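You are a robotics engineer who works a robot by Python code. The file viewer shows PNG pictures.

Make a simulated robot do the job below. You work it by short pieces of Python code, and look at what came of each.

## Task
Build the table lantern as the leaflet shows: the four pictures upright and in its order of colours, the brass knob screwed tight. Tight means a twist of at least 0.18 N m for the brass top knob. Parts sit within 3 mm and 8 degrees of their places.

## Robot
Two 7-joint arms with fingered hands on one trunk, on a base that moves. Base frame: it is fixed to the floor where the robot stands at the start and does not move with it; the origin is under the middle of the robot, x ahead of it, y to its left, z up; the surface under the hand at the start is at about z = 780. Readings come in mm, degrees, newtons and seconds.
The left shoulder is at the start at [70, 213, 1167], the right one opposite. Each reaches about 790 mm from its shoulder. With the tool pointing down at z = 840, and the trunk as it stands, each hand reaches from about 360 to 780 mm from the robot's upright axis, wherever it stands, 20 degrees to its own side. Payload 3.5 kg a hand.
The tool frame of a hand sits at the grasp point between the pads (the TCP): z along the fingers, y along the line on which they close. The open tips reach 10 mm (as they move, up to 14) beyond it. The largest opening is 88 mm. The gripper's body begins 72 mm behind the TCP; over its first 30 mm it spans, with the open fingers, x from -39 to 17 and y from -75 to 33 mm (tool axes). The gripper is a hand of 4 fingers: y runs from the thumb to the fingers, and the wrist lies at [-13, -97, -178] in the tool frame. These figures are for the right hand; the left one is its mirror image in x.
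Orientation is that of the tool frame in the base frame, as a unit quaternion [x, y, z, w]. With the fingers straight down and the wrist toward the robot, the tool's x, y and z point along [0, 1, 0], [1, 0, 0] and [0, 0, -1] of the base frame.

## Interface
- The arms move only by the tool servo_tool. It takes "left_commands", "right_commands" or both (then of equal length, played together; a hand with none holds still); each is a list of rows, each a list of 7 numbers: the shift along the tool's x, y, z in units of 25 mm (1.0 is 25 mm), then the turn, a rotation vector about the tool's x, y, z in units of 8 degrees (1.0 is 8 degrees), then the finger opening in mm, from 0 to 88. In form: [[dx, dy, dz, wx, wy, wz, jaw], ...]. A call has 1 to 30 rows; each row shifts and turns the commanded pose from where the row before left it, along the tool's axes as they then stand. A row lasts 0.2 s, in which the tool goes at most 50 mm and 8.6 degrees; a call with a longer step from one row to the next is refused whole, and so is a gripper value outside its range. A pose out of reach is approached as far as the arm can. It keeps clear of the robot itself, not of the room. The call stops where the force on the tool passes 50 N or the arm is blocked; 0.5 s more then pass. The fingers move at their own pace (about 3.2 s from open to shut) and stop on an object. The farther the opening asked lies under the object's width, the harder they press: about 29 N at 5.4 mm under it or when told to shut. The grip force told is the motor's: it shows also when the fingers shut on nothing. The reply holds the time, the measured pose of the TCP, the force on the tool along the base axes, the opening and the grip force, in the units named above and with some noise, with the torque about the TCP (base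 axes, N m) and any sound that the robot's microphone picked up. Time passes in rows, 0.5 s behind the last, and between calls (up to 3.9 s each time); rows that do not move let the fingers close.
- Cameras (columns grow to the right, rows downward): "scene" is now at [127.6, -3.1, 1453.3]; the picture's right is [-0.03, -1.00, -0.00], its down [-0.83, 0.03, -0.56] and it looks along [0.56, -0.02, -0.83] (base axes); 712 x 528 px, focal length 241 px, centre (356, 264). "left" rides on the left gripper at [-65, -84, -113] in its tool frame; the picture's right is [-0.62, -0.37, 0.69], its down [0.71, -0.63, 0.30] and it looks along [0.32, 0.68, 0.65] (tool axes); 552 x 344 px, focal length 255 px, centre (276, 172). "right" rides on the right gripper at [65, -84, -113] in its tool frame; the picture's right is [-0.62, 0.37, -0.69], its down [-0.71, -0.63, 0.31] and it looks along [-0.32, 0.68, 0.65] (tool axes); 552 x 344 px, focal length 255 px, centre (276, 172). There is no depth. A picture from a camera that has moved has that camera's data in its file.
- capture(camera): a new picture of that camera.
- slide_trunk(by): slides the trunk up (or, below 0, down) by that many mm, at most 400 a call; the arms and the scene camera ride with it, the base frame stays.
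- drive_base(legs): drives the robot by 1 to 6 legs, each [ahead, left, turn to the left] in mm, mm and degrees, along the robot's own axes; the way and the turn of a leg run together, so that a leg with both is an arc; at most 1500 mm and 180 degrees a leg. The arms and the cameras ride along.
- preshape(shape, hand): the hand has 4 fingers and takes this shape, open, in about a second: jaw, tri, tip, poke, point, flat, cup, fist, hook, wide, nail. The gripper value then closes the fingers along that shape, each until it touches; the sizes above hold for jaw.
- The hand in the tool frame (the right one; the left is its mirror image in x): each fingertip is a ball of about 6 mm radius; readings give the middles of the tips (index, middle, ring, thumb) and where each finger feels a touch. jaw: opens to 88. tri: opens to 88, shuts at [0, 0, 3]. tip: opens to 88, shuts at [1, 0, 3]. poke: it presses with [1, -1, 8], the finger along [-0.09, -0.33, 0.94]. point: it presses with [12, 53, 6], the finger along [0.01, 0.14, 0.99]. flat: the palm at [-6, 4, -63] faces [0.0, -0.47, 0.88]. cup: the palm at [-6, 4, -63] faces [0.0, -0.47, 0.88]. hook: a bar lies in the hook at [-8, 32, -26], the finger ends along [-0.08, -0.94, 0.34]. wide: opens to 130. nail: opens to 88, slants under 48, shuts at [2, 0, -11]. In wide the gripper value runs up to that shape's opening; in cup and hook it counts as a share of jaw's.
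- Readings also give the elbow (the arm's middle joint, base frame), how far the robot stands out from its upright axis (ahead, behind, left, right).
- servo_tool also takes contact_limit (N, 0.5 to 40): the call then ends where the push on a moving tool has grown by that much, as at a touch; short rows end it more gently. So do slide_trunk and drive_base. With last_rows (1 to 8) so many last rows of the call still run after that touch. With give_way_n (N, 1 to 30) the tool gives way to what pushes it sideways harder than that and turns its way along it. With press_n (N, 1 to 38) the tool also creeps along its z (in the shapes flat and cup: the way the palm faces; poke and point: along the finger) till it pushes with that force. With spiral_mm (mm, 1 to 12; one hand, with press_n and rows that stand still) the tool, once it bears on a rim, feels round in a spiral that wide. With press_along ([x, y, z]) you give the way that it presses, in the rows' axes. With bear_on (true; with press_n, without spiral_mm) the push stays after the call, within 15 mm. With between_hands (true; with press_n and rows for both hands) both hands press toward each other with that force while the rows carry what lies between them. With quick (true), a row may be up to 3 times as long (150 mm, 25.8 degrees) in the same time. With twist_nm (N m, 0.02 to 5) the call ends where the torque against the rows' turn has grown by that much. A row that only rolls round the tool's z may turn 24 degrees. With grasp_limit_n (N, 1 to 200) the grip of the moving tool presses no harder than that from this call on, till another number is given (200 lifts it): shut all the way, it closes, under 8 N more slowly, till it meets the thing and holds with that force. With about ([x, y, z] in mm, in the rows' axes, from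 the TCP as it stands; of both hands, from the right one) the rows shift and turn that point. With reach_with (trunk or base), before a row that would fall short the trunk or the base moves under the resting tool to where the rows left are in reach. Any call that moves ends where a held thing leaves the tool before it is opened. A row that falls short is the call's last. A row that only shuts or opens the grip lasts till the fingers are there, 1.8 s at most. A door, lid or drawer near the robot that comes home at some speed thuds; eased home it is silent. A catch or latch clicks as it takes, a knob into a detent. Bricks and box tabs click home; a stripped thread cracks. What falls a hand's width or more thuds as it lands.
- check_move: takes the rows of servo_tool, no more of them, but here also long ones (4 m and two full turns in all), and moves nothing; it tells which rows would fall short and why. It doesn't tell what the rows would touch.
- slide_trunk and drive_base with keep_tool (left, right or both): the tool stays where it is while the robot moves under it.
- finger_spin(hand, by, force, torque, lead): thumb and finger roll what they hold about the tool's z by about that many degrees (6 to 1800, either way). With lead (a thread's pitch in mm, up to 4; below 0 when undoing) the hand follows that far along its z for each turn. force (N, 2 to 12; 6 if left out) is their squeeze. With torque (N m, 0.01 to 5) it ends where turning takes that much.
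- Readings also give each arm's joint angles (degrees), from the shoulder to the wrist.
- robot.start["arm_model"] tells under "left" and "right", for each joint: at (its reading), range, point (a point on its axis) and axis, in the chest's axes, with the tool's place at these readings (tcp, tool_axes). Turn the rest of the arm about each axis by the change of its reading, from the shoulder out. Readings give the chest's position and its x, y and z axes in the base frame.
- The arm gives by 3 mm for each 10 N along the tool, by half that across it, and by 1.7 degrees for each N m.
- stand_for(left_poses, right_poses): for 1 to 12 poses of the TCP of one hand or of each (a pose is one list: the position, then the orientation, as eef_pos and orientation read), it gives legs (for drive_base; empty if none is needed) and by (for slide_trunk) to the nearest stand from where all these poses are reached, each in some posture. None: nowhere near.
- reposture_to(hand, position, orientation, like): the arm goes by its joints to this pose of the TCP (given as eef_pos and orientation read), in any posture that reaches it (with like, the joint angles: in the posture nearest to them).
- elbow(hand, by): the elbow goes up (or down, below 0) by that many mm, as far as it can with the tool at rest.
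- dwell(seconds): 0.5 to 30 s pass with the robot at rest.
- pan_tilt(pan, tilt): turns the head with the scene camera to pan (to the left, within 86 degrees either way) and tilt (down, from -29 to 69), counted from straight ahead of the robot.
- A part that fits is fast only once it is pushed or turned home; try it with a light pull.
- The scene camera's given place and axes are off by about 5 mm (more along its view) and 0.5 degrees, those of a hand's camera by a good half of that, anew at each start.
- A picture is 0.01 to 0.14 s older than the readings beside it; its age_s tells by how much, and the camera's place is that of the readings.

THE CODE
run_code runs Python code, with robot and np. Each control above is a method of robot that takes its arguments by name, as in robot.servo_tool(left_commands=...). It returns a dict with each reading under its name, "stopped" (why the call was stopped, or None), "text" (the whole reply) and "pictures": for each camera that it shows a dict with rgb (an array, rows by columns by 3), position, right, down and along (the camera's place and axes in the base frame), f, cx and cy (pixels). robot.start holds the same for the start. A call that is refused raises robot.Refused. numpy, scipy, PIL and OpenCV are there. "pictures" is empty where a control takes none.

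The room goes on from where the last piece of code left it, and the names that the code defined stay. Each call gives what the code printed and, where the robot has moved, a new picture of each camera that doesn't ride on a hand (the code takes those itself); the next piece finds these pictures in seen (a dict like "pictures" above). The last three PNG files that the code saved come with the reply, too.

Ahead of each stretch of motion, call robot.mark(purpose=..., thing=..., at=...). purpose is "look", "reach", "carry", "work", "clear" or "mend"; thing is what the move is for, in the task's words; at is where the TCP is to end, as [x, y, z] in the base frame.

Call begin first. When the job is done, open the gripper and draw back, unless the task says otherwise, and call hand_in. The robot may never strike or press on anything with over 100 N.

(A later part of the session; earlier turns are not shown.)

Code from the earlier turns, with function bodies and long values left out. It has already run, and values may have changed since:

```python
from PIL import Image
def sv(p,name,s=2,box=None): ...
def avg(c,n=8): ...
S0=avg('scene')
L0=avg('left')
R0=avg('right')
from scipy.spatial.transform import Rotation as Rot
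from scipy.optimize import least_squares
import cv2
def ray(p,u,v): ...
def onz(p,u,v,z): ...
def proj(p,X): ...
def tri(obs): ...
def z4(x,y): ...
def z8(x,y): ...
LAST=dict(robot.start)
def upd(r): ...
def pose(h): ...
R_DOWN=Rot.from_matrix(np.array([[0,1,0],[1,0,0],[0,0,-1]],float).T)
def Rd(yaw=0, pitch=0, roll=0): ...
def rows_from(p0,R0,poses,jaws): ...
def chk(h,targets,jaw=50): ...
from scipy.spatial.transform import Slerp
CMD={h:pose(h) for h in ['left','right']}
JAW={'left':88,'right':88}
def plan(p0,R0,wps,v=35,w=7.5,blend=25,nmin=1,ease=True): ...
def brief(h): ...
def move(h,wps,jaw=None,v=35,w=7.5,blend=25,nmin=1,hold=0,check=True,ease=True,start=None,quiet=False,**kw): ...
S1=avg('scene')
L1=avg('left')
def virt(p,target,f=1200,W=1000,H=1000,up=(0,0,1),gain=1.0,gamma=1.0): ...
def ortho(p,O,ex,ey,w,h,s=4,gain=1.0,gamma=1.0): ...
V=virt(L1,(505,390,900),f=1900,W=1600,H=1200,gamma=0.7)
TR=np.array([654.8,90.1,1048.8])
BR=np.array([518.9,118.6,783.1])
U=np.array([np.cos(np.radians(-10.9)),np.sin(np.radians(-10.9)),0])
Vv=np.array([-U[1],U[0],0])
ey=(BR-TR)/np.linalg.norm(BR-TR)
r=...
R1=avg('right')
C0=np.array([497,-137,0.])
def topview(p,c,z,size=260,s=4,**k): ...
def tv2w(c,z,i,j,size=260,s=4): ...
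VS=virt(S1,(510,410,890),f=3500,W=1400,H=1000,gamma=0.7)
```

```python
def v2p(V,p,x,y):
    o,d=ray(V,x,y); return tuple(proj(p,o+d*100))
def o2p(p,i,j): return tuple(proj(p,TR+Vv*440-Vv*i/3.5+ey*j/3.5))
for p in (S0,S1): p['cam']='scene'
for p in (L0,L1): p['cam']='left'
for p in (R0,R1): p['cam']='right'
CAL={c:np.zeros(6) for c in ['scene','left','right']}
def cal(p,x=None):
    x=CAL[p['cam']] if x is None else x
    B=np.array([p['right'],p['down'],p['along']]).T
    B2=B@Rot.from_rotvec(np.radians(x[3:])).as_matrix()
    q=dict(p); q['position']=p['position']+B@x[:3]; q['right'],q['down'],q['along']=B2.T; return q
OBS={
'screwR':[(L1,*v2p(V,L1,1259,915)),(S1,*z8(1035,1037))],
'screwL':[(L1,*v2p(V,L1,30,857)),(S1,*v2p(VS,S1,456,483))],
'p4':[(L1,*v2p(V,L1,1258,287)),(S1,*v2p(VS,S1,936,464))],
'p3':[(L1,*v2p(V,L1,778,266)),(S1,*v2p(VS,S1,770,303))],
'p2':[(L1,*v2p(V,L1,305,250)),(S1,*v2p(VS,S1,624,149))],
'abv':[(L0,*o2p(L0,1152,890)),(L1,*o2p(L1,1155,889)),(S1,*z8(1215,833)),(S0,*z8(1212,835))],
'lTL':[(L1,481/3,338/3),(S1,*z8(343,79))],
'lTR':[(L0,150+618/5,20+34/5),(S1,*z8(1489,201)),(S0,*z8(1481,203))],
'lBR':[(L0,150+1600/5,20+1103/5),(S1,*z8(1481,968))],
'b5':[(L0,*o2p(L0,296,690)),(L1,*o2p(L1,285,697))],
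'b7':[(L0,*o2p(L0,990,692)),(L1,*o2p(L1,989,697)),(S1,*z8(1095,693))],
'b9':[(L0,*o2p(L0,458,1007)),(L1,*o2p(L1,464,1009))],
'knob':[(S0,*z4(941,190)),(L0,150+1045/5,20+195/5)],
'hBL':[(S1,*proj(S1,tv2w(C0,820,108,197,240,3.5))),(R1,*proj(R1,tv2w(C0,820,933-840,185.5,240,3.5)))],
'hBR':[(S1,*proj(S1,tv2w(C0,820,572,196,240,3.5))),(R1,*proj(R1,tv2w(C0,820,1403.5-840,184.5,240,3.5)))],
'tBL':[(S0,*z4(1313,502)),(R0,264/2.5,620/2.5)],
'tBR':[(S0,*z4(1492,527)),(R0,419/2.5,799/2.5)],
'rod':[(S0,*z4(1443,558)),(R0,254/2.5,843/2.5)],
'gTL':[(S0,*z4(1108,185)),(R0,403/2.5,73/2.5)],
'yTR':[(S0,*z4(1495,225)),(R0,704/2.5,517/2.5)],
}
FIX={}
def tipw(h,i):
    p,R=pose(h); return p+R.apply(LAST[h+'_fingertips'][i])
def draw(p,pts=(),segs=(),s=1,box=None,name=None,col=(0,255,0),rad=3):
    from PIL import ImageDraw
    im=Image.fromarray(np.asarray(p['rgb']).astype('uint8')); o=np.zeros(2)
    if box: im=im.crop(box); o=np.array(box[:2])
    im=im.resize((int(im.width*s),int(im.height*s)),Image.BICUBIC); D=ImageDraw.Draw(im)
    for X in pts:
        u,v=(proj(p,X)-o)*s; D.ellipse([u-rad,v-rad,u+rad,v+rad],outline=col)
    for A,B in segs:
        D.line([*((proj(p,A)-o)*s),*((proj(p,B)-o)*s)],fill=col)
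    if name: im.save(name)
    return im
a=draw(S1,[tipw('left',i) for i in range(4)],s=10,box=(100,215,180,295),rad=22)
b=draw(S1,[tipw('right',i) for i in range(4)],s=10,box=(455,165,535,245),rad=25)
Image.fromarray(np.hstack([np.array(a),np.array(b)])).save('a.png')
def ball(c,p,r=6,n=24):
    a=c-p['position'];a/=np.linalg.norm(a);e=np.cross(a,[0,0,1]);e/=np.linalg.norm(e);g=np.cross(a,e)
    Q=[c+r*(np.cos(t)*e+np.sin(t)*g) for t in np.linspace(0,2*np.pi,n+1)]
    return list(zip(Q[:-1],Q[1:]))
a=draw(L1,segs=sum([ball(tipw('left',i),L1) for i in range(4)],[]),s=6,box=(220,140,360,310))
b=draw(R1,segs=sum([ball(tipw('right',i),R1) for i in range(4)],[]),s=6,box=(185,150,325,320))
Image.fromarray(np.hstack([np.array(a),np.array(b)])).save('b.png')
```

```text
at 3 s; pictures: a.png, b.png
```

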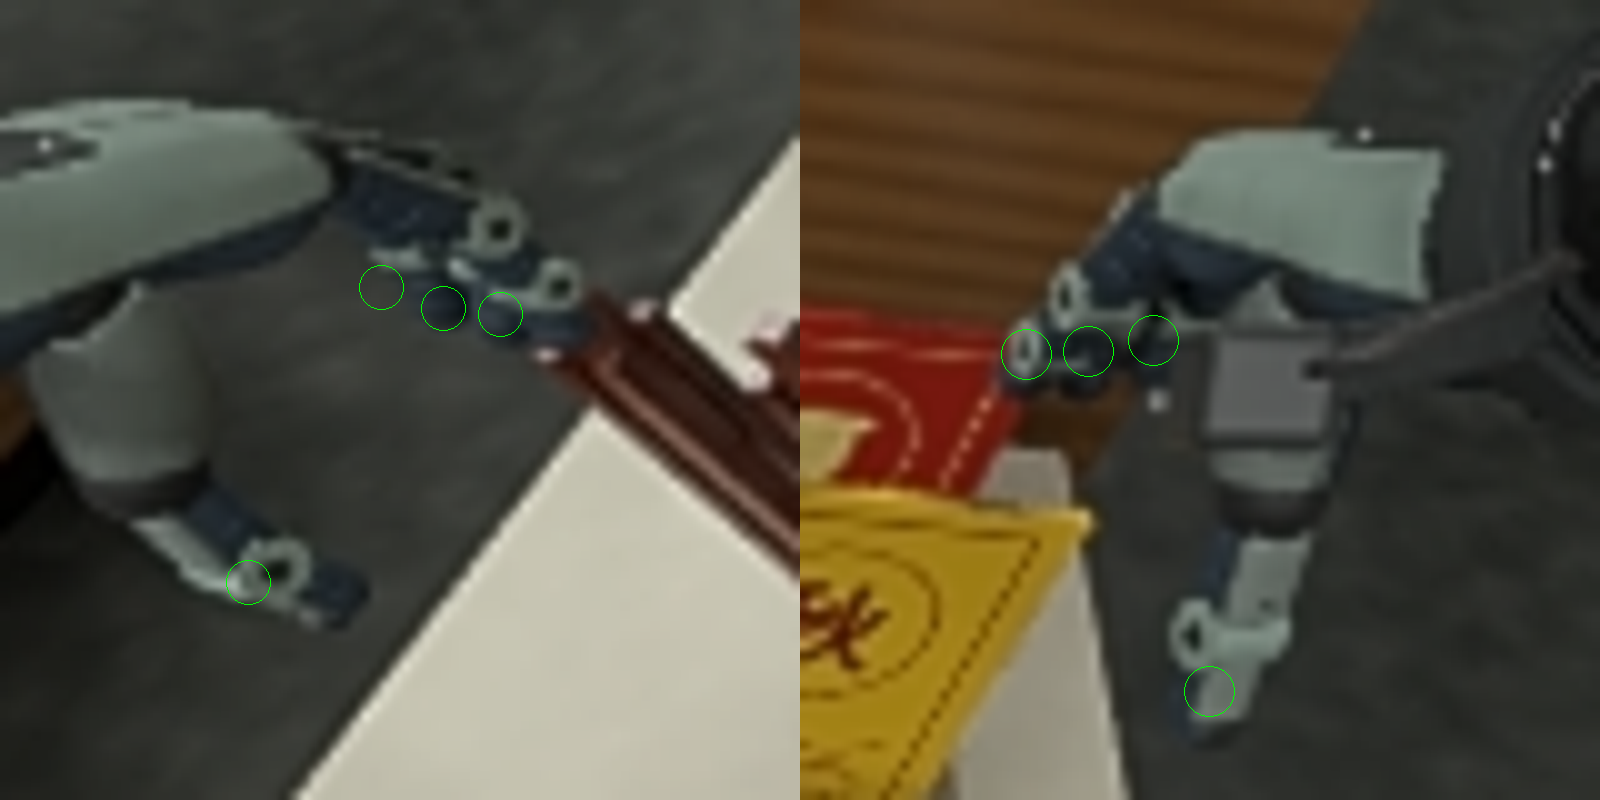

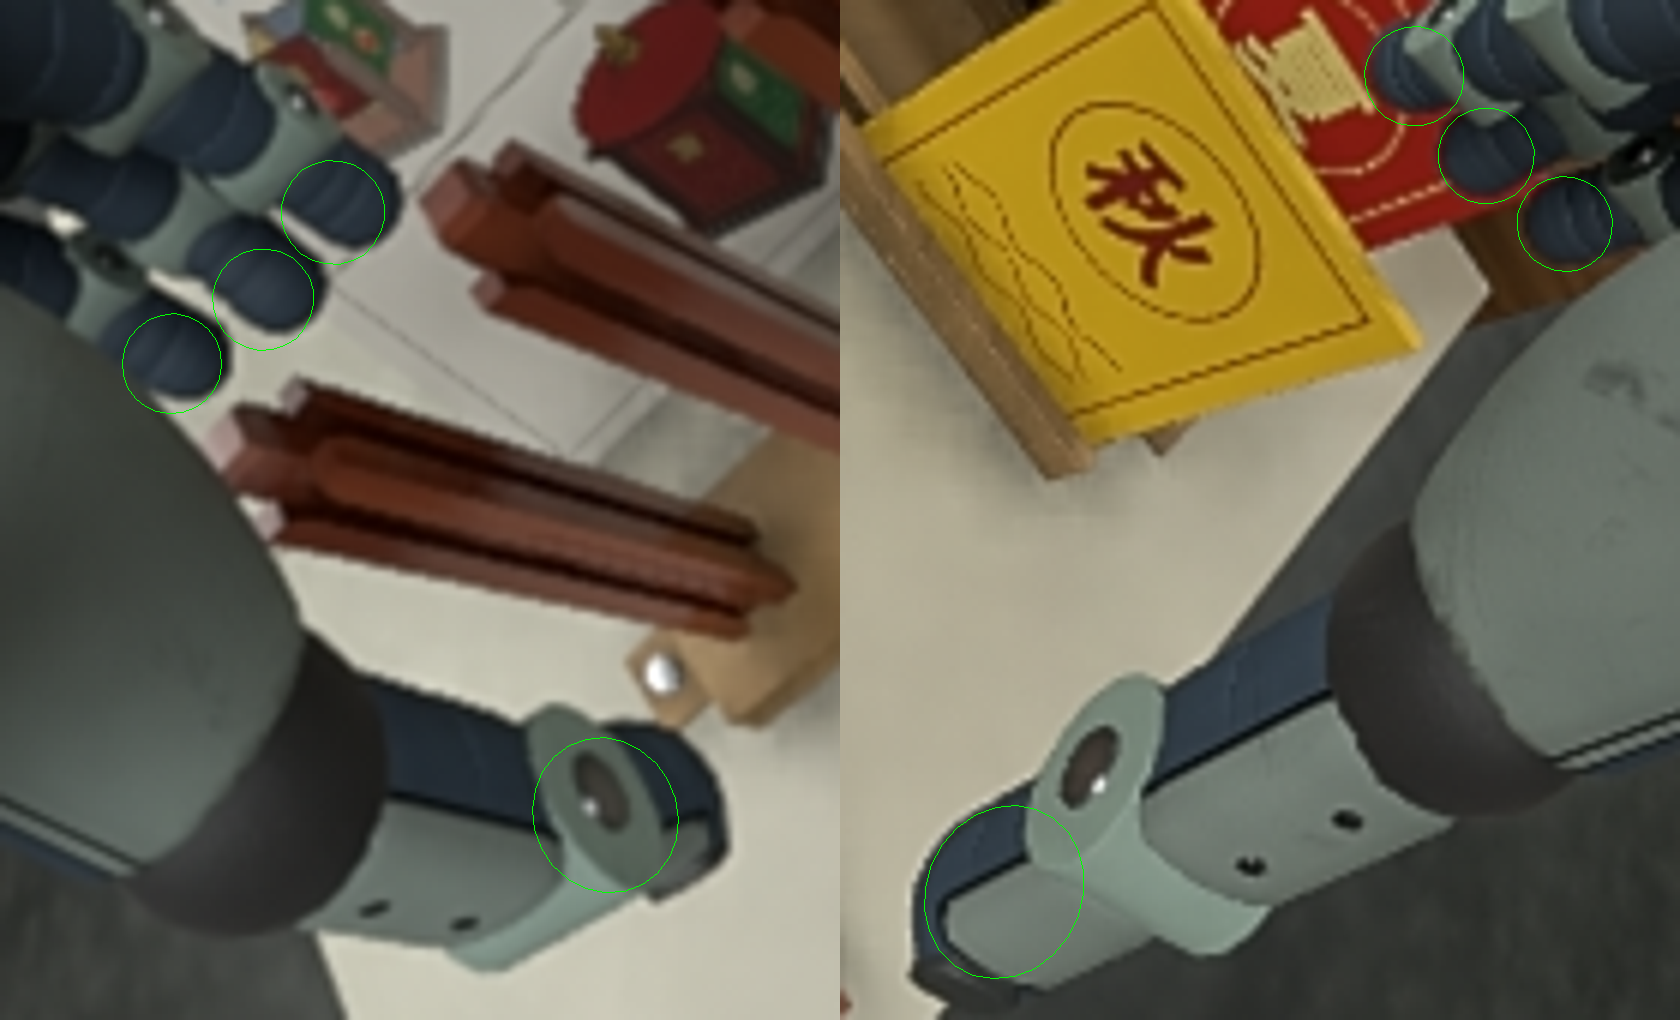

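```python
FIX=[]
for i,(x,y) in enumerate([(565,325),(505,322),(443,303),(335,597)]): FIX.append((S1,tipw('left',i),100+x/10,215+y/10,1.2))
for i,(x,y) in enumerate([(222,375),(285,373),(352,362),(405,716)]): FIX.append((S1,tipw('right',i),455+x/10,165+y/10,1.2))
for i,(x,y) in enumerate([(350,200),(280,285),(185,355)]): FIX.append((L1,tipw('left',i),220+x/6,140+y/6,1.5))
for i,(x,y) in enumerate([(575,65),(646,152),(725,220)]): FIX.append((R1,tipw('right',i),185+x/6,150+y/6,1.5))
PT={}
EXTRA=[]
def BA(verbose=True):
    names=list(OBS); cams=['scene','left','right']
    x0=np.concatenate([CAL[c] for c in cams]+[tri([(cal(o[0]),o[1],o[2]) for o in OBS[n]])[0] for n in names])
    sig={'scene':[4,4,9,.5,.5,.5],'left':[2,2,4,.3,.3,.3],'right':[2,2,4,.3,.3,.3]}
    def res(x):
        C={c:x[6*i:6*i+6] for i,c in enumerate(cams)}; out=[C[c]/sig[c] for c in cams]; cache={}
        def cc(p):
            if id(p) not in cache: cache[id(p)]=cal(p,C[p['cam']])
            return cache[id(p)]
        X={n:x[18+3*k:21+3*k] for k,n in enumerate(names)}
        for n in names:
            for p,u,v in OBS[n]: out.append((proj(cc(p),X[n])-[u,v])/0.5)
        for p,Y,u,v,s in FIX: out.append((proj(cc(p),Y)-[u,v])/s)
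        for f in EXTRA: out.append(np.atleast_1d(f(X)))
        return np.concatenate(out)
    s=least_squares(res,x0,loss='soft_l1'); cov=np.linalg.inv(s.jac.T@s.jac); sd=np.sqrt(np.diag(cov))
    for i,c in enumerate(cams): CAL[c]=s.x[6*i:6*i+6]; print(c,np.round(CAL[c],2).tolist(),np.round(sd[6*i:6*i+6],2).tolist())
    for k,n in enumerate(names):
        PT[n]=s.x[18+3*k:21+3*k]
        if verbose: print(n,PT[n],sd[18+3*k:21+3*k],[np.round(proj(cal(p),PT[n])-[u,v],1).tolist() for p,u,v in OBS[n]])
    if verbose: print([np.round(proj(cal(p),Y)-[u,v],1).tolist() for p,Y,u,v,s_ in FIX])
BA()
```

```text
scene [-0.47, -3.28, -9.38, -0.08, -0.32, 0.01] [3.07, 2.74, 1.36, 0.25, 0.22, 0.11]
left [-1.18, 1.27, 2.5, -0.09, -0.28, -0.03] [1.03, 0.98, 2.56, 0.23, 0.27, 0.12]
right [-0.05, 0.51, -0.18, -0.11, 0.03, -0.07] [1.03, 1.08, 3.66, 0.26, 0.26, 0.21]
screwR [493.6 300.4 782.7] [2.3 1.4 3.1] [[-0.1, -0.1], [-0.0, 0.3]]
screwL [540.5 550.7 785.7] [3.4 3.  5.6] [[0.1, 0.1], [0.0, -0.3]]
p4 [498.7 337.6 970.9] [1.8 1.2 1.8] [[-0.1, -0.0], [0.0, 0.3]]
p3 [509.2 395.6 972. ] [1.9 1.  1.9] [[0.1, 0.0], [-0.0, -0.3]]
p2 [518.9 452.9 973.4] [2.2 1.  2.2] [[0.0, 0.0], [-0.0, -0.1]]
abv [562.2 227.  824.4] [1.9 1.4 2. ] [[-0.5, 0.0], [0.3, 0.1], [0.3, 0.1], [0.3, -0.1]]
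lTL [ 746.8  508.5 1045.9] [4.  1.7 2.4] [[0.0, -0.0], [-0.1, -0.0]]
lTR [ 665.4   94.5 1045.7] [5.2 1.  3.2] [[0.0, -0.0], [-0.3, 0.1], [0.2, -0.1]]
lBR [518.4 123.3 787.6] [2.5 1.5 5.9] [[-0.0, 0.0], [0.2, -0.1]]
b5 [635.3 465.  871.9] [2.  1.4 2.2] [[0.1, 0.0], [-0.1, -0.0]]
b7 [597.  267.5 872.1] [1.8 1.3 1.8] [[0.1, 0.0], [-0.1, -0.0], [-0.1, 0.1]]
b9 [583.3 423.2 795.8] [2.1 1.5 2.2] [[0.1, 0.1], [-0.1, -0.0]]
knob [834.8  23.6 805.3] [11.5  2.  10.4] [[0.1, 0.5], [-0.1, -0.1]]
hBL [580.9 -57.8 816.7] [4.7 1.6 7. ] [[0.1, 0.2], [0.0, -0.1]]
hBR [ 555.9 -190.7  816.3] [4.6 1.9 7.7] [[0.2, 0.2], [0.0, -0.1]]
tBL [ 482.7 -266.   801.1] [3.7 2.6 7.9] [[0.1, 0.1], [-0.0, -0.0]]
tBR [ 456.8 -397.1  801.9] [3.6 4.7 8.6] [[-0.2, -0.0], [0.1, 0.1]]
rod [ 404.2 -320.   862.2] [2.8 3.1 6.6] [[-0.2, -0.1], [0.0, 0.1]]
gTL [ 680.2 -109.5  953. ] [5.8 1.5 5.2] [[-0.0, -0.3], [-0.1, 0.1]]
yTR [ 629.2 -390.5  951.3] [18.3 13.5 19.9] [[-0.1, -0.1], [-0.0, 0.1]]
[[-0.4, 0.4], [-0.0, 0.2], [0.2, 0.0], [-1.5, -0.4], [0.2, -0.0], [0.1, -0.2], [-0.2, -0.1], [-0.2, -0.7], [0.1, -0.1], [-0.0, 0.5], [0.4, -0.4], [-0.1, 0.7], [-0.0, -0.5], [-0.1, -0.5]]
at 3 s; pictures: none, as the robot has not moved
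```

```python
AM=robot.start['arm_model']
def fk(h,q):
    m=AM[h]; R=np.eye(3); t=np.zeros(3); pts=[]
    for i in range(7):
        a=np.array(m['axis'][i]);a/=np.linalg.norm(a);p=np.array(m['point'][i]); pts.append(R@p+t)
        Ri=Rot.from_rotvec(a*np.radians(q[i]-m['at'][i])).as_matrix()
        t=R@(p-Ri@p)+t; R=R@Ri
    return R@np.array(m['tcp'])+t,R@np.array(m['tool_axes']).T,pts
print(fk('left',LAST['left_joint angles'])[0]+LAST['chest position'],LAST['left_eef_pos'])
def ik(h,P,Rw,stand=(0,0,0,0),q0=None,tries=1):
    m=AM[h]; rg=np.array(m['range']); mid=rg.mean(1); half=(rg[:,1]-rg[:,0])/2
    Rb=Rot.from_euler('z',stand[2],degrees=True); o=np.array([stand[0],stand[1],1167.3+stand[3]])
    Pc=Rb.inv().apply(np.array(P,float)-o); Rc=(Rb.inv()*Rw).as_matrix()
    def res(q):
        p,R,_=fk(h,q)
        return np.concatenate([p-Pc,np.degrees(Rot.from_matrix(R@Rc.T).as_rotvec())*3,1.0*((q-mid)/half)**4])
    best=None; rng=np.random.default_rng(0)
    for k in range(tries):
        s0=np.clip(np.array(q0 if q0 is not None else m['at'],float)+(rng.normal(0,30,7) if k else 0),rg[:,0]+1,rg[:,1]-1)
        s=least_squares(res,s0,bounds=(rg[:,0],rg[:,1]),max_nfev=60)
        if best is None or s.cost<best.cost: best=s
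    q=best.x; mg=half-abs(q-mid)
    return round(float(np.linalg.norm(best.fun[:6])),1),int(mg.argmin())+1,round(float(mg.min())),q
def T(u,v,z): return U*u+Vv*v+np.array([0,0,z])
def uv(X): return np.array([np.dot(X,U),np.dot(X,Vv),X[2]])
for n in PT: print(n,uv(PT[n]))
tests={'left':[('p4',T(426,426,945),-11),('p1',T(426,603,945),-11),('p1up',T(426,603,1000),-11),('BR',T(582,-82,965),-11),('FR',T(448,-82,965),-11),('FL',T(448,53,990),-11),('knob',T(815,180,795),-11),('roof',T(790,440,820),10),('ctr',T(515,-15,1080),-30)],
'right':[('candle',T(790,50,880),0),('yel',T(690,-205,935),-11),('blue',T(760,-80,935),-11),('blueUp',T(760,-80,1100),-11),('red',T(760,-220,935),-11),('back',T(582,-15,1140),-11),('front',T(448,-15,1140),-11),('frontlo',T(448,-15,960),-11),('rt',T(515,-82,1140),79),('rtlo',T(515,-82,960),79),('lf',T(515,53,1140),79),('lflo',T(515,53,960),79),('top',T(457,-238,830),-11),('ctr',T(515,-15,1060),-11)]}
import time; t0=time.time()
for st in [(0,0,0,0),(0,0,0,100),(0,0,-11,0),(0,0,-11,100),(60,-12,-11,100)]:
    print(st)
    for h in tests: print('  ',h,[(n,)+ik(h,P_,Rd(y),st)[:3] for n,P_,y in tests[h]])
print(time.time()-t0)
```

```text
[ 437.2  460.5 1035.7] [440.0, 460.5, 1032.9]
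screwR [427.9 388.3 782.7]
screwL [426.6 643.  785.7]
p4 [425.9 425.8 970.9]
p3 [425.2 484.7 972. ]
p2 [423.9 542.9 973.4]
abv [509.2 329.2 824.4]
lTL [ 637.2  640.6 1045.9]
lTR [ 635.6  218.6 1045.7]
lBR [485.8 219.1 787.6]
b5 [535.9 576.7 871.9]
b7 [535.6 375.6 872.1]
b9 [492.8 525.8 795.8]
knob [815.3 181.1 805.3]
hBL [581.4  53.1 816.7]
hBR [581.9 -82.1 816.3]
tBL [ 524.3 -169.9  801.1]
tBR [ 523.7 -303.5  801.9]
rod [ 457.4 -237.8  862.2]
gTL [688.6  21.1 953. ]
yTR [ 691.7 -264.4  951.3]
(0, 0, 0, 0)
   left [('p4', 0.0, 4, 34), ('p1', 0.0, 5, 43), ('p1up', 0.0, 5, 34), ('BR', 7.0, 2, 0), ('FR', 0.0, 2, 1), ('FL', 0.0, 2, 24), ('knob', 107.0, 2, 9), ('roof', 103.4, 4, 9), ('ctr', 0.0, 2, 21)]
   right [('candle', 35.8, 4, 9), ('yel', 0.0, 5, 44), ('blue', 0.0, 2, 28), ('blueUp', 0.0, 2, 23), ('red', 0.0, 4, 41), ('back', 0.0, 1, 26), ('front', 0.0, 1, 15), ('frontlo', 0.0, 4, 15), ('rt', 0.0, 1, 33), ('rtlo', 0.0, 4, 46), ('lf', 0.0, 5, 40), ('lflo', 0.0, 2, 51), ('top', 0.0, 4, 16), ('ctr', 0.0, 5, 26)]
(0, 0, 0, 100)
   left [('p4', 0.0, 4, 39), ('p1', 0.0, 1, 61), ('p1up', 0.0, 1, 51), ('BR', 0.0, 2, 0), ('FR', 0.0, 2, 1), ('FL', 0.0, 2, 22), ('knob', 143.3, 2, 9), ('roof', 136.4, 4, 9), ('ctr', 0.0, 2, 21)]
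   right [('candle', 58.9, 4, 9), ('yel', 0.0, 5, 57), ('blue', 0.0, 4, 22), ('blueUp', 0.0, 2, 28), ('red', 0.0, 4, 32), ('back', 0.0, 5, 31), ('front', 0.0, 4, 16), ('frontlo', 0.0, 4, 21), ('rt', 0.0, 5, 40), ('rtlo', 0.0, 4, 49), ('lf', 0.0, 5, 47), ('lflo', 0.0, 2, 44), ('top', 0.0, 4, 30), ('ctr', 0.0, 4, 29)]
(0, 0, -11, 0)
   left [('p4', 0.0, 5, 25), ('p1', 0.0, 1, 22), ('p1up', 0.0, 1, 20), ('BR', 0.0, 2, 10), ('FR', 0.0, 2, 10), ('FL', 0.0, 4, 20), ('knob', 72.0, 4, 9), ('roof', 72.4, 4, 9), ('ctr', 0.0, 5, 30)]
   right [('candle', 69.9, 3, 0), ('yel', 0.0, 2, 42), ('blue', 13.9, 4, 9), ('blueUp', 17.9, 4, 9), ('red', 5.6, 4, 9), ('back', 0.0, 2, 23), ('front', 0.0, 1, 20), ('frontlo', 0.0, 2, 24), ('rt', 0.0, 1, 39), ('rtlo', 0.0, 2, 49), ('lf', 0.0, 2, 31), ('lflo', 0.0, 2, 34), ('top', 0.0, 4, 23), ('ctr', 0.0, 5, 27)]
(0, 0, -11, 100)
   left [('p4', 0.0, 4, 33), ('p1', 0.0, 5, 52), ('p1up', 0.0, 5, 37), ('BR', 0.0, 2, 10), ('FR', 0.0, 2, 8), ('FL', 0.0, 4, 24), ('knob', 108.2, 4, 9), ('roof', 105.1, 4, 9), ('ctr', 0.0, 2, 33)]
   right [('candle', 93.7, 3, 1), ('yel', 0.0, 2, 38), ('blue', 28.1, 4, 9), ('blueUp', 11.8, 4, 9), ('red', 19.2, 4, 9), ('back', 0.0, 2, 25), ('front', 0.0, 5, 25), ('frontlo', 0.0, 2, 21), ('rt', 0.0, 1, 47), ('rtlo', 0.0, 2, 43), ('lf', 0.0, 2, 34), ('lflo', 0.0, 2, 31), ('top', 0.0, 4, 36), ('ctr', 0.0, 2, 26)]
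(60, -12, -11, 100)
   left [('p4', 0.0, 4, 23), ('p1', 0.0, 1, 35), ('p1up', 0.0, 1, 31), ('BR', 0.0, 2, 12), ('FR', 0.0, 2, 2), ('FL', 0.0, 4, 12), ('knob', 58.9, 4, 9), ('roof', 58.2, 4, 9), ('ctr', 0.0, 4, 28)]
   right [('candle', 47.5, 3, 0), ('yel', 0.0, 2, 45), ('blue', 0.0, 2, 19), ('blueUp', 0.0, 2, 22), ('red', 0.0, 2, 38), ('back', 0.0, 5, 28), ('front', 0.0, 4, 14), ('frontlo', 0.0, 2, 14), ('rt', 0.0, 4, 41), ('rtlo', 0.0, 4, 44), ('lf', 0.0, 2, 41), ('lflo', 0.0, 2, 37), ('top', 0.0, 4, 25), ('ctr', 0.0, 2, 24)]
7.115158557891846
at 3 s; pictures: none, as the robot has not moved
```

```python
robot.mark(purpose='reach',thing='first corner post',at=[500,340,1010])
r=upd(robot.slide_trunk(by=80,keep_tool='both')); brief('left')
r=upd(robot.drive_base(legs=[[0,0,-11]])); 
r=upd(robot.preshape(shape='tri',hand='left')); print(r['text'])
CMD={h:pose(h) for h in CMD}; JAW['left']=88
def avg(c,n=6):
    ims=[]
    for i in range(n):
        p=robot.capture(camera=c)['pictures'][c]; ims.append(np.asarray(p['rgb']).astype(float))
    p=dict(p); p['rgb']=np.clip(np.mean(ims,0),0,255); p['cam']=c
    p['state']=dict(LAST); return p
S2=avg('scene');L2=avg('left');R2=avg('right')
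draw(cal(S2),PT.values(),s=4,box=(60,150,480,380),name='a.png',rad=5)
draw(cal(L2),[PT[n] for n in ['p2','p3','p4','screwR','screwL','abv','lTL','lBR','b5','b7','b9']],s=3,name='b.png',rad=5)
sv(R2,'c.png',2.5)
```

```text
left t 4.9 pos [ 439.9  459.6 1032.8] ypr [-10.7  -0.1   0.1] F [-0.1, 1.3, -0.3] M [0.0, 0.0, 0.02] w 58.3 g 0.0 stop None
t: 7.1
left_eef_pos: [518.9, 369.3, 1033.8]
left_orientation: [0.827, 0.562, 0.001, 0.0]
left_wrist_force: [-0.7, -0.2, -0.4]
left_moment: [-0.01, -0.02, 0.01]
left_width: 81.6
left_gripper_force: 0.1
left_shape: tri
left_fingertips: [[-7.8, 49.2, 2.2], [6.8, 49.7, 2.9], [20.4, -6.2, -42.2], [0.1, -49.8, 0.8]]
left_joint angles: [163.6, 98.0, 30.4, 102.8, 68.1, 3.2, -93.2]
left_elbow: [177.1, 481.0, 1214.3]
right_eef_pos: [421.2, -372.5, 1097.7]
right_orientation: [0.771, 0.637, 0.0, -0.001]
right_wrist_force: [0.0, -0.4, -0.2]
right_moment: [0.0, 0.0, 0.02]
right_width: 87.6
right_gripper_force: 0.0
right_shape: jaw
right_fingertips: [[5.0, 48.3, 2.4], [-9.5, 49.6, 3.0], [-22.6, 49.4, 0.1], [0.3, -50.5, 1.6]]
right_joint angles: [146.5, 58.0, 38.7, 122.3, 55.0, 8.5, -33.0]
right_elbow: [95.6, -480.0, 1379.2]
trunk travel left (down, up): [-810.0, 30.0]
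robot x, y, heading: [1.7, -1.7, -11.1]
stands out: [547.0, 265.0, 565.0, 530.0]
chest position: [3.3, -0.7, 1246.8]
chest axes: [[0.9822, -0.1878, -0.0022], [0.1878, 0.9822, -0.0005], [0.0023, 0.0001, 1.0]]
head pan, tilt: [-1.7, 55.7]
at 7 s; pictures: scene, a.png, b.png, c.png
```

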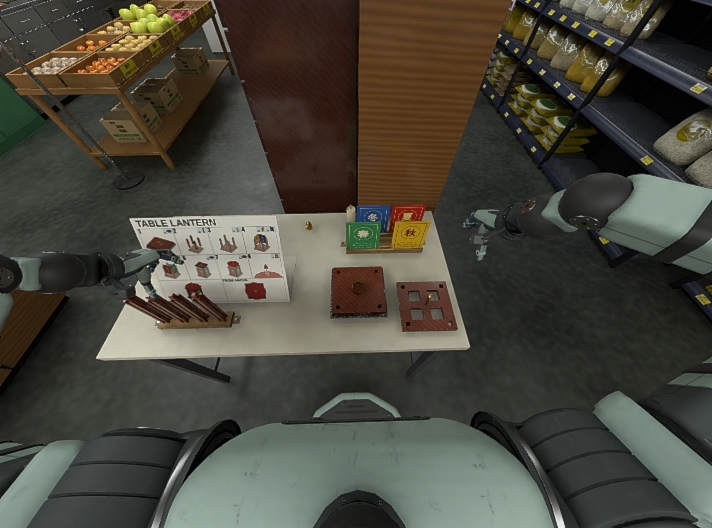

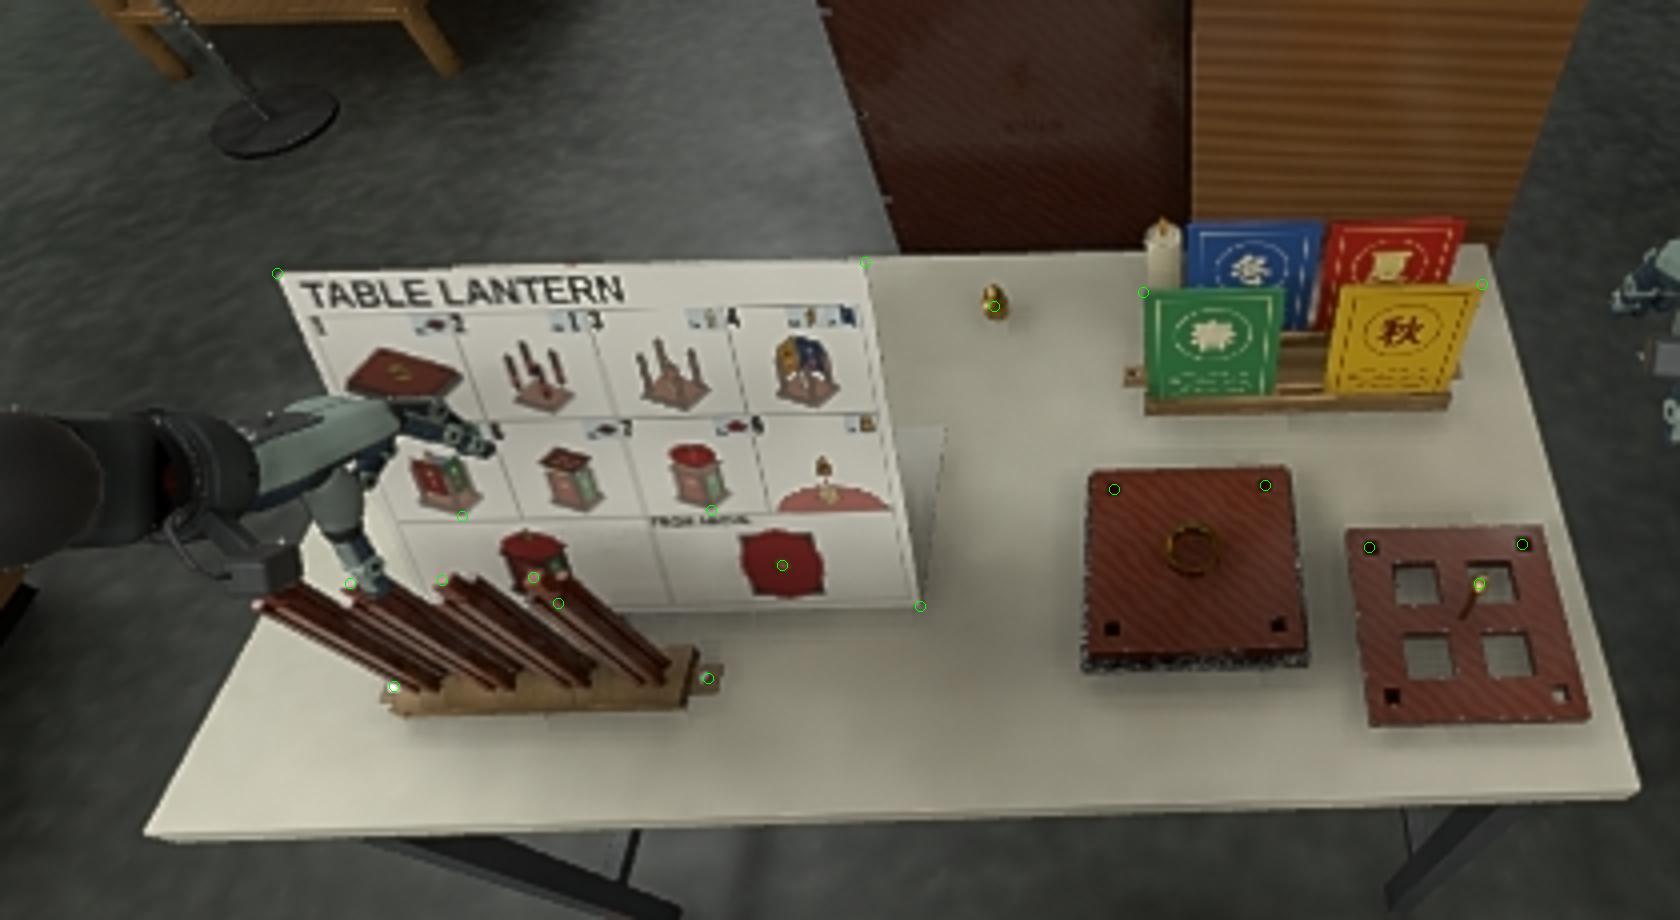

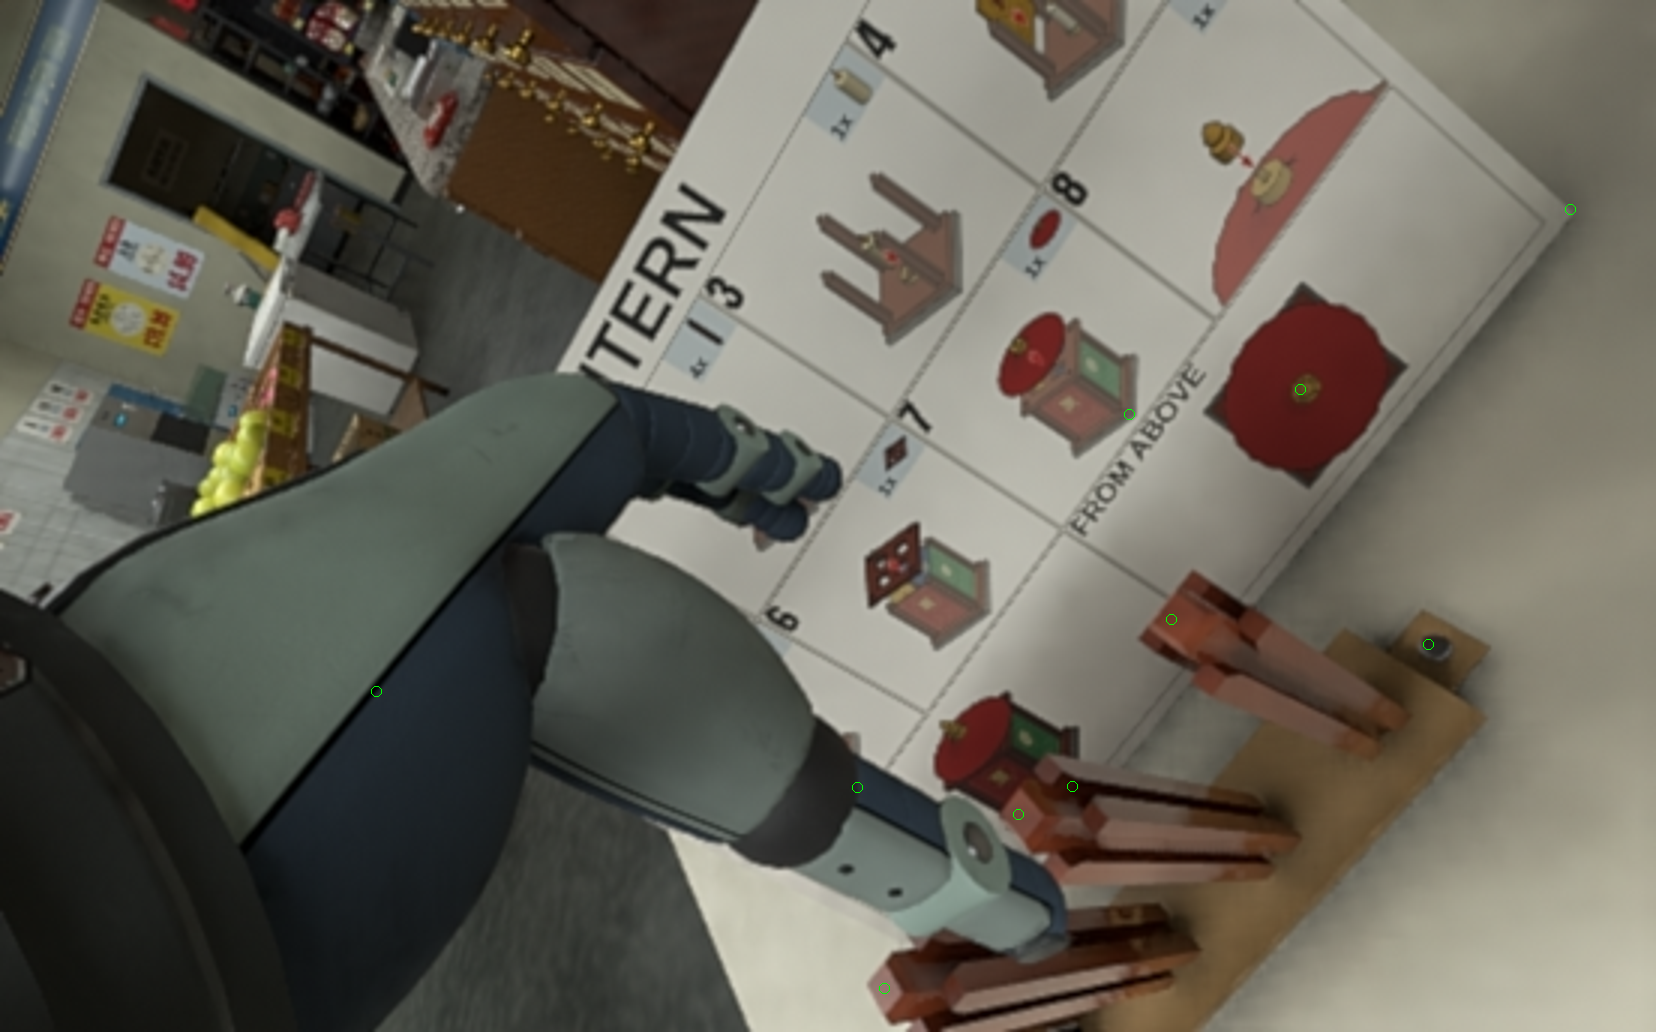

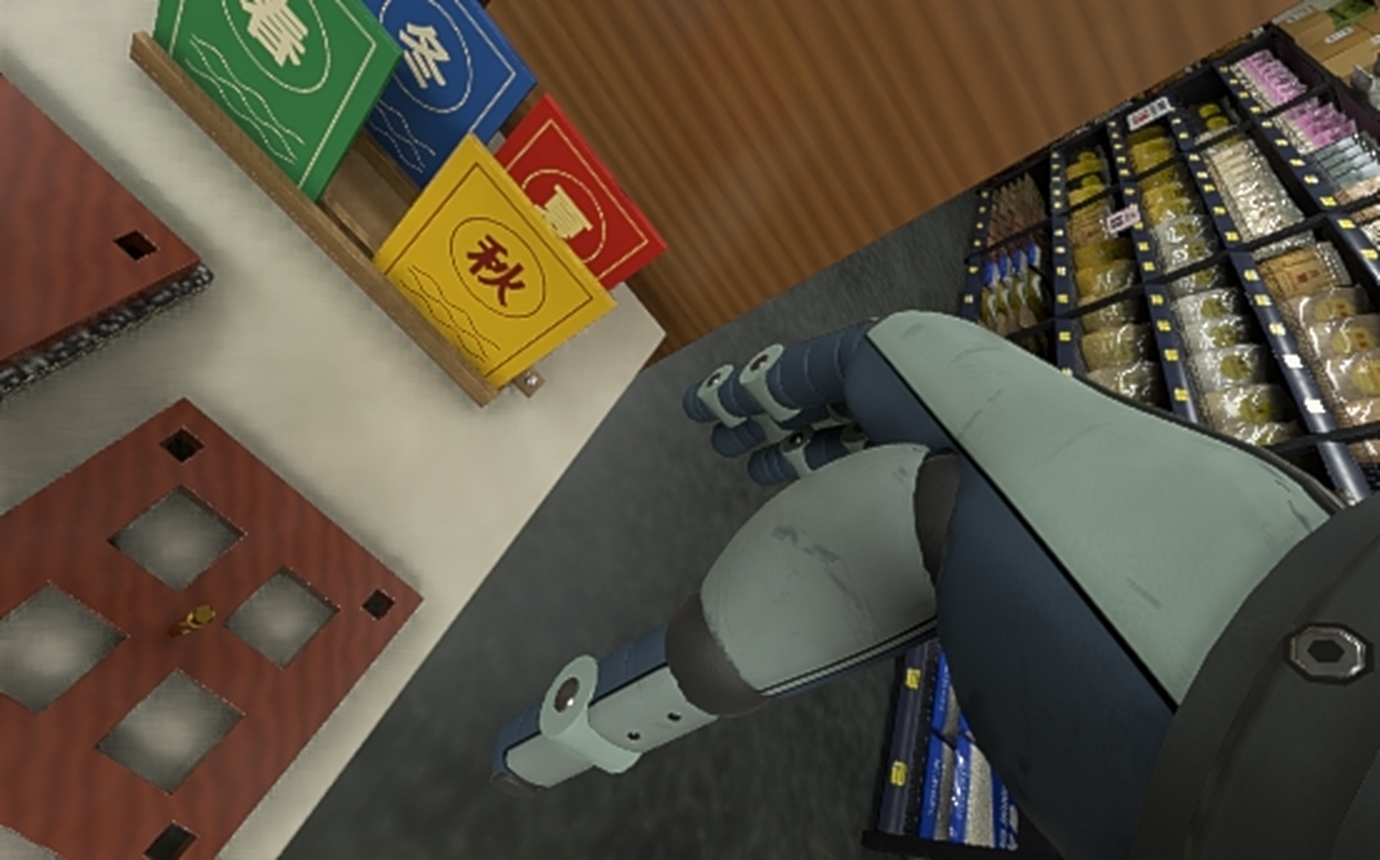

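```python
def crops(items,name,half=14,s=12,cols=5,gamma=.7):
    from PIL import ImageDraw
    tiles=[]
    for lab,p,X in items:
        u,v=proj(cal(p),X); n=2*half*s
        uu,vv=np.meshgrid((np.arange(n)+.5)/s-half+u-.5,(np.arange(n)+.5)/s-half+v-.5)
        im=cv2.remap(np.asarray(p['rgb']).astype('float32'),uu.astype('float32'),vv.astype('float32'),cv2.INTER_CUBIC)
        im=Image.fromarray((255*np.clip(im/255,0,1)**gamma).astype('uint8')); D=ImageDraw.Draw(im)
        D.line([n/2-5,n/2,n/2+5,n/2],fill=(0,255,0));D.line([n/2,n/2-5,n/2,n/2+5],fill=(0,255,0)); D.text((3,3),lab,fill=(0,255,255)); tiles.append(im)
    n=tiles[0].width; W=Image.new('RGB',(n*min(cols,len(tiles)),n*((len(tiles)+cols-1)//cols)))
    for i,t in enumerate(tiles): W.paste(t,((i%cols)*n,(i//cols)*n))
    W.save(name); global CR; CR=([(lab,p,proj(cal(p),X)) for lab,p,X in items],half,s,cols)
def pick(x,y):
    it,half,s,cols=CR; n=2*half*s; lab,p,c=it[int(y//n)*cols+int(x//n)]
    return lab,(p,c[0]+(x%n)/s-half,c[1]+(y%n)/s-half)
def add(*xy):
    for x,y in xy:
        lab,o=pick(x,y); OBS.setdefault(lab,[]).append(o)
crops([(n,L2,PT[n]) for n in ['p2','p3','p4','screwR','abv','lBR','b7']]+[(n,R2,PT[n]) for n in ['hBR','tBL','tBR','rod','yTR']]+[(n,S2,PT[n]) for n in ['hBL','hBR','tBL','tBR','abv','p4','lTL','screwL']],'a.png')
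```

```text
at 7 s; pictures: a.png
```

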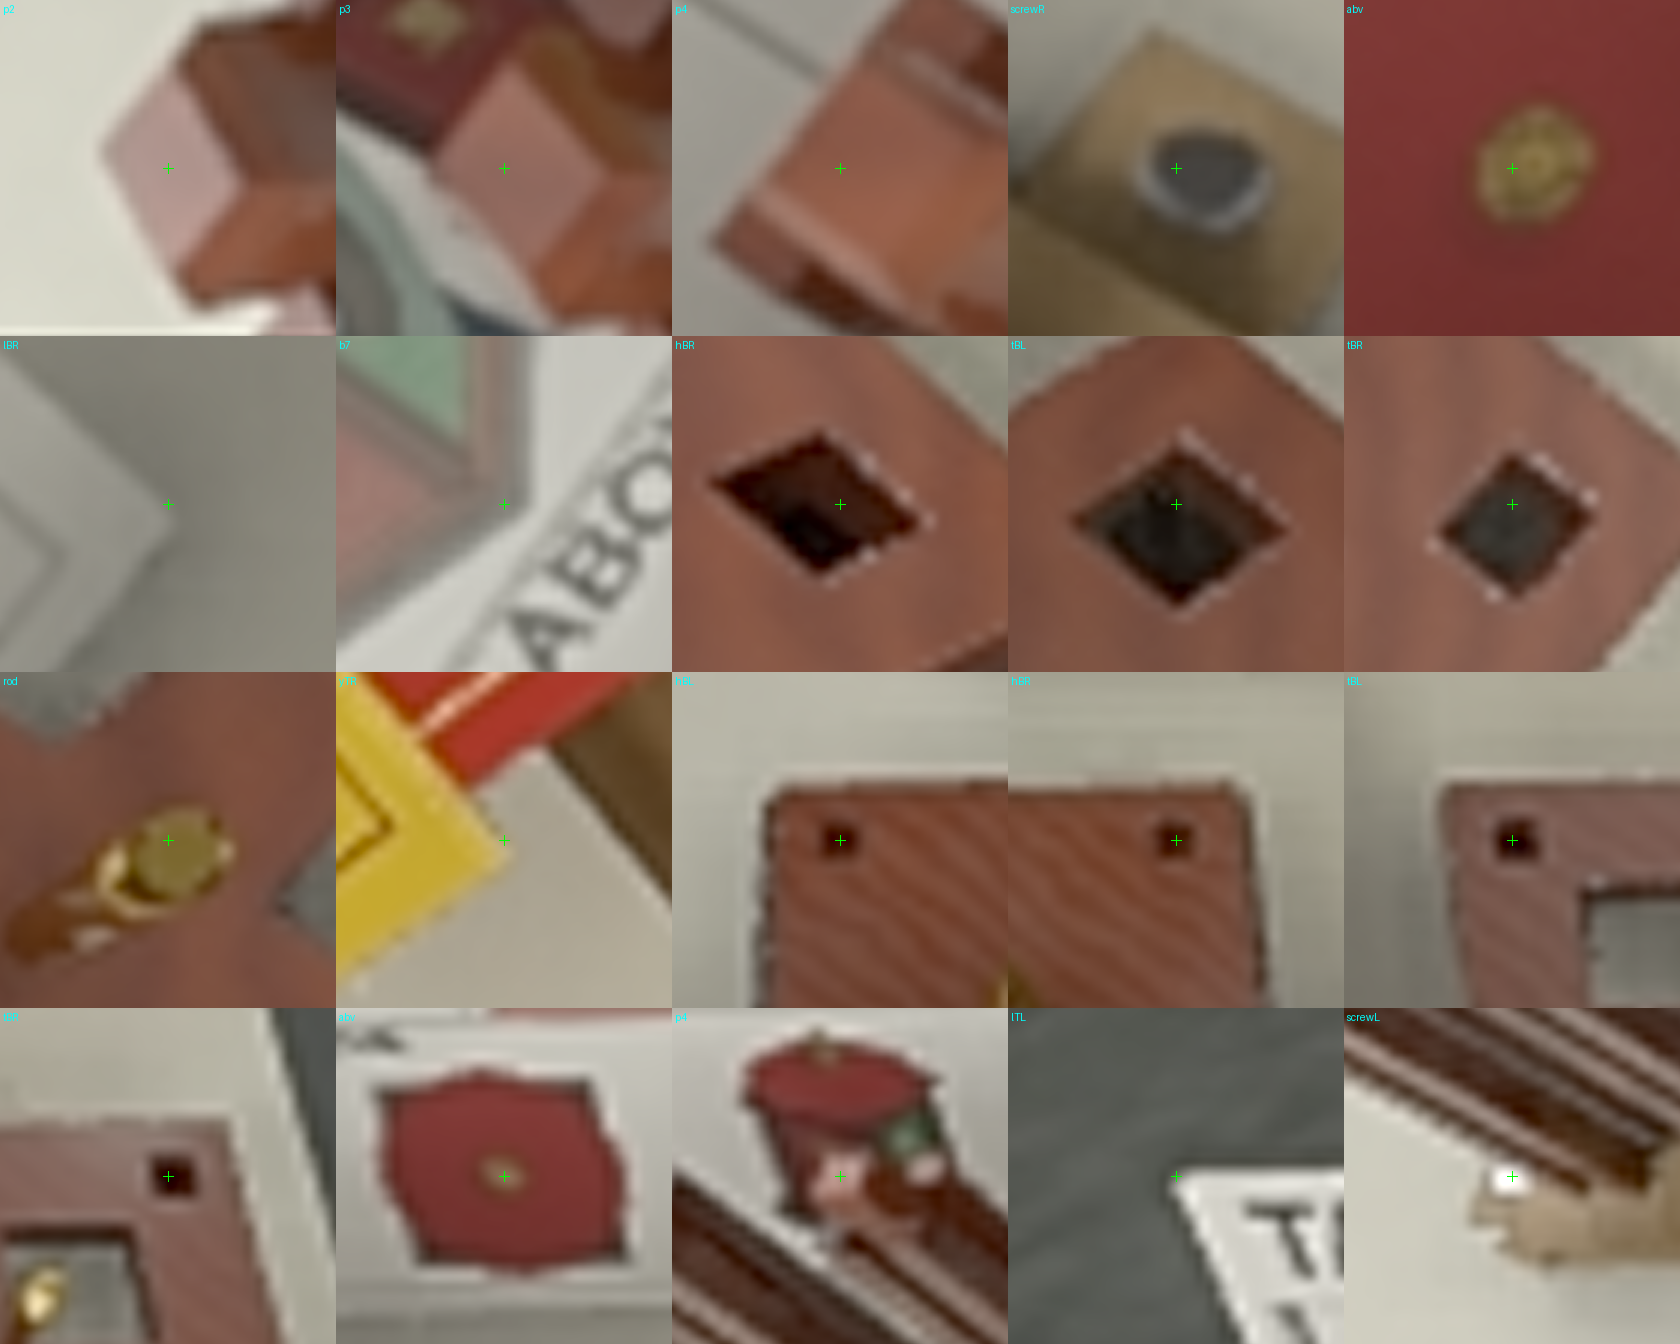

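```python
add((174,170),(518,171),(856,166),(1205,172),(1534,165),(179,518),(526,512),(819,505),(1180,524),(1516,525),(175,852),(512,853),(839,839),(1174,838),(1517,841),(172,1176),(502,1175),(837,1176),(1172,1169),(1508,1181))
def BA(verbose=True,only=None):
    names=list(OBS); cams=['scene','left','right']
    pics={}
    for n in names:
        for o in OBS[n]: pics[id(o[0])]=o[0]
    for f in FIX: pics[id(f[0])]=f[0]
    pid={k:i for i,k in enumerate(pics)}; n0=18+3*len(names)
    x0=np.concatenate([CAL[c] for c in cams]+[tri([(cal(o[0]),o[1],o[2]) for o in OBS[n]])[0] for n in names]+[np.zeros(6*len(pics))])
    sig={'scene':[4,4,9,.5,.5,.5],'left':[2,2,4,.3,.3,.3],'right':[2,2,4,.3,.3,.3]}
    def res(x):
        C={c:x[6*i:6*i+6] for i,c in enumerate(cams)}; out=[C[c]/sig[c] for c in cams]
        E=x[n0:].reshape(-1,6); out.append((E/[.3,.3,.3,.06,.06,.06]).ravel())
        cc={k:cal(p,C[p['cam']]+E[pid[k]]) for k,p in pics.items()}
        X={n:x[18+3*k:21+3*k] for k,n in enumerate(names)}
        for n in names:
            for p,u,v in OBS[n]: out.append((proj(cc[id(p)],X[n])-[u,v])/0.4)
        for p,Y,u,v,s in FIX: out.append((proj(cc[id(p)],Y)-[u,v])/s)
        for f in EXTRA: out.append(np.atleast_1d(f(X)))
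        return np.concatenate(out)
    s=least_squares(res,x0,loss='soft_l1',max_nfev=25); cov=np.linalg.inv(s.jac.T@s.jac); sd=np.sqrt(np.diag(cov))
    for i,c in enumerate(cams): CAL[c]=s.x[6*i:6*i+6]; print(c,np.round(CAL[c],2).tolist(),np.round(sd[6*i:6*i+6],2).tolist())
    for k,n in enumerate(names):
        PT[n]=s.x[18+3*k:21+3*k]
        if verbose and (only is None or n in only): print(n,'uv',uv(PT[n]),sd[18+3*k:21+3*k],[np.round(proj(cal(p),PT[n])-[u,v],1).tolist() for p,u,v in OBS[n]])
BA()
def post_segs(top,R=None,w=23,tw=12,tt=9,th=12,L=165,g=7):
    R=Rot.from_euler('z',-10.9,degrees=True) if R is None else R
    S=[];f=lambda x,y,z:top+R.apply([x,y,z])
    def sq(a,z):
        c=[(a/2,a/2),(a/2,-a/2),(-a/2,-a/2),(-a/2,a/2)]
        return [(f(*c[i],z),f(*c[(i+1)%4],z)) for i in range(4)]
    S+=sq(tt,0)+sq(w,-th)+sq(w,-th-L)+sq(tt,-2*th-L)
    for sx in(-1,1):
        for sy in(-1,1): S.append((f(sx*w/2,sy*w/2,-th),f(sx*w/2,sy*w/2,-th-L)))
    return S
sg=sum([post_segs(PT[n]) for n in ['p2','p3','p4']],[])
V1=virt(cal(L1),(505,390,900),f=1900,W=1600,H=1000,gamma=0.7);draw(V1,segs=sg,name='a.png')
V2=virt(cal(L2),(505,390,900),f=1700,W=1600,H=700,gamma=0.7,up=U);draw(V2,segs=sg,name='b.png')
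```

```text
scene [-2.68, -2.72, -9.98, -0.05, -0.16, 0.07] [2.65, 2.39, 1.25, 0.21, 0.19, 0.1]
left [-1.39, 1.7, 2.57, -0.04, -0.34, -0.12] [0.93, 0.89, 1.75, 0.18, 0.24, 0.14]
right [0.03, 0.45, 0.76, -0.15, 0.12, -0.05] [1.09, 1.06, 3.54, 0.25, 0.26, 0.17]
screwR uv [427.3 388.1 784. ] [1.6 1.  2.5] [[1.0, -0.2], [-0.2, 0.3], [-1.3, -0.1]]
screwL uv [426.3 642.5 786.2] [2.7 2.3 4.2] [[0.6, 0.1], [-0.2, -0.2], [0.1, -0.1]]
p4 uv [425.8 425.8 971.3] [1.3 0.7 1.5] [[0.5, -0.4], [0.0, 0.3], [-0.9, -0.0], [0.2, 0.1]]
p3 uv [425.1 484.8 972.3] [1.5 0.7 1.6] [[0.6, -0.1], [-0.1, -0.3], [-0.8, -0.2]]
p2 uv [424.  543.1 973.5] [1.6 0.9 1.7] [[0.3, -0.1], [-0.1, -0.1], [-0.5, -0.2]]
abv uv [508.8 329.1 825.2] [1.4 0.9 1.7] [[-0.3, 0.2], [1.1, -0.2], [0.2, 0.0], [0.2, -0.1], [-1.1, 0.0], [0.1, 0.1]]
lTL uv [ 639.3  641.8 1045.4] [3.  1.4 2. ] [[0.5, -0.1], [-0.1, -0.3], [0.1, 0.3]]
lTR uv [ 636.   219.3 1045.7] [4.  0.9 2.5] [[0.1, 0.3], [-0.4, -0.0], [0.1, -0.2]]
lBR uv [486.5 219.7 785.9] [1.4 1.  2. ] [[-0.1, 0.1], [0.1, -0.0], [-1.1, 0.2]]
b5 uv [535.3 576.4 872.5] [1.8 1.1 2.1] [[0.1, 0.3], [0.4, -0.1]]
b7 uv [535.1 375.7 872.6] [1.4 0.9 1.6] [[0.2, 0.4], [0.6, -0.0], [-0.2, 0.2], [-1.2, -0.6]]
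b9 uv [492.5 525.6 796.5] [1.7 1.1 2.1] [[0.1, 0.3], [0.4, -0.1]]
knob uv [821.9 181.7 800.4] [9.1 1.7 8.1] [[0.1, 0.2], [-0.1, 0.1]]
hBL uv [582.8  53.4 814.9] [4.3 1.2 6.1] [[-0.0, 0.1], [-0.6, -0.2], [-0.0, 0.0]]
hBR uv [582.3 -82.2 815.7] [4.  1.7 5.9] [[0.1, 0.1], [-0.9, -0.2], [0.6, -0.4], [0.1, 0.1]]
tBL uv [ 526.2 -171.8  795.9] [3.5 2.2 6.3] [[0.1, 0.2], [0.3, 0.6], [0.3, -0.5], [-0.3, 0.0]]
tBR uv [ 525.6 -307.2  796.1] [3.4 3.6 6.7] [[-0.0, 0.2], [0.3, 0.7], [0.2, -0.6], [-0.0, 0.1]]
rod uv [ 458.5 -239.7  859.3] [2.7 2.5 5.3] [[-0.1, -0.2], [0.5, 0.6], [0.0, -0.2]]
gTL uv [691.4  20.8 950.7] [5.3 1.4 4.8] [[0.0, -0.4], [0.1, 0.7]]
yTR uv [ 696.6 -267.7  947.3] [5.1 3.3 5. ] [[-0.0, -0.3], [0.3, 0.4], [-0.0, -0.1]]
at 7 s; pictures: a.png, b.png
```

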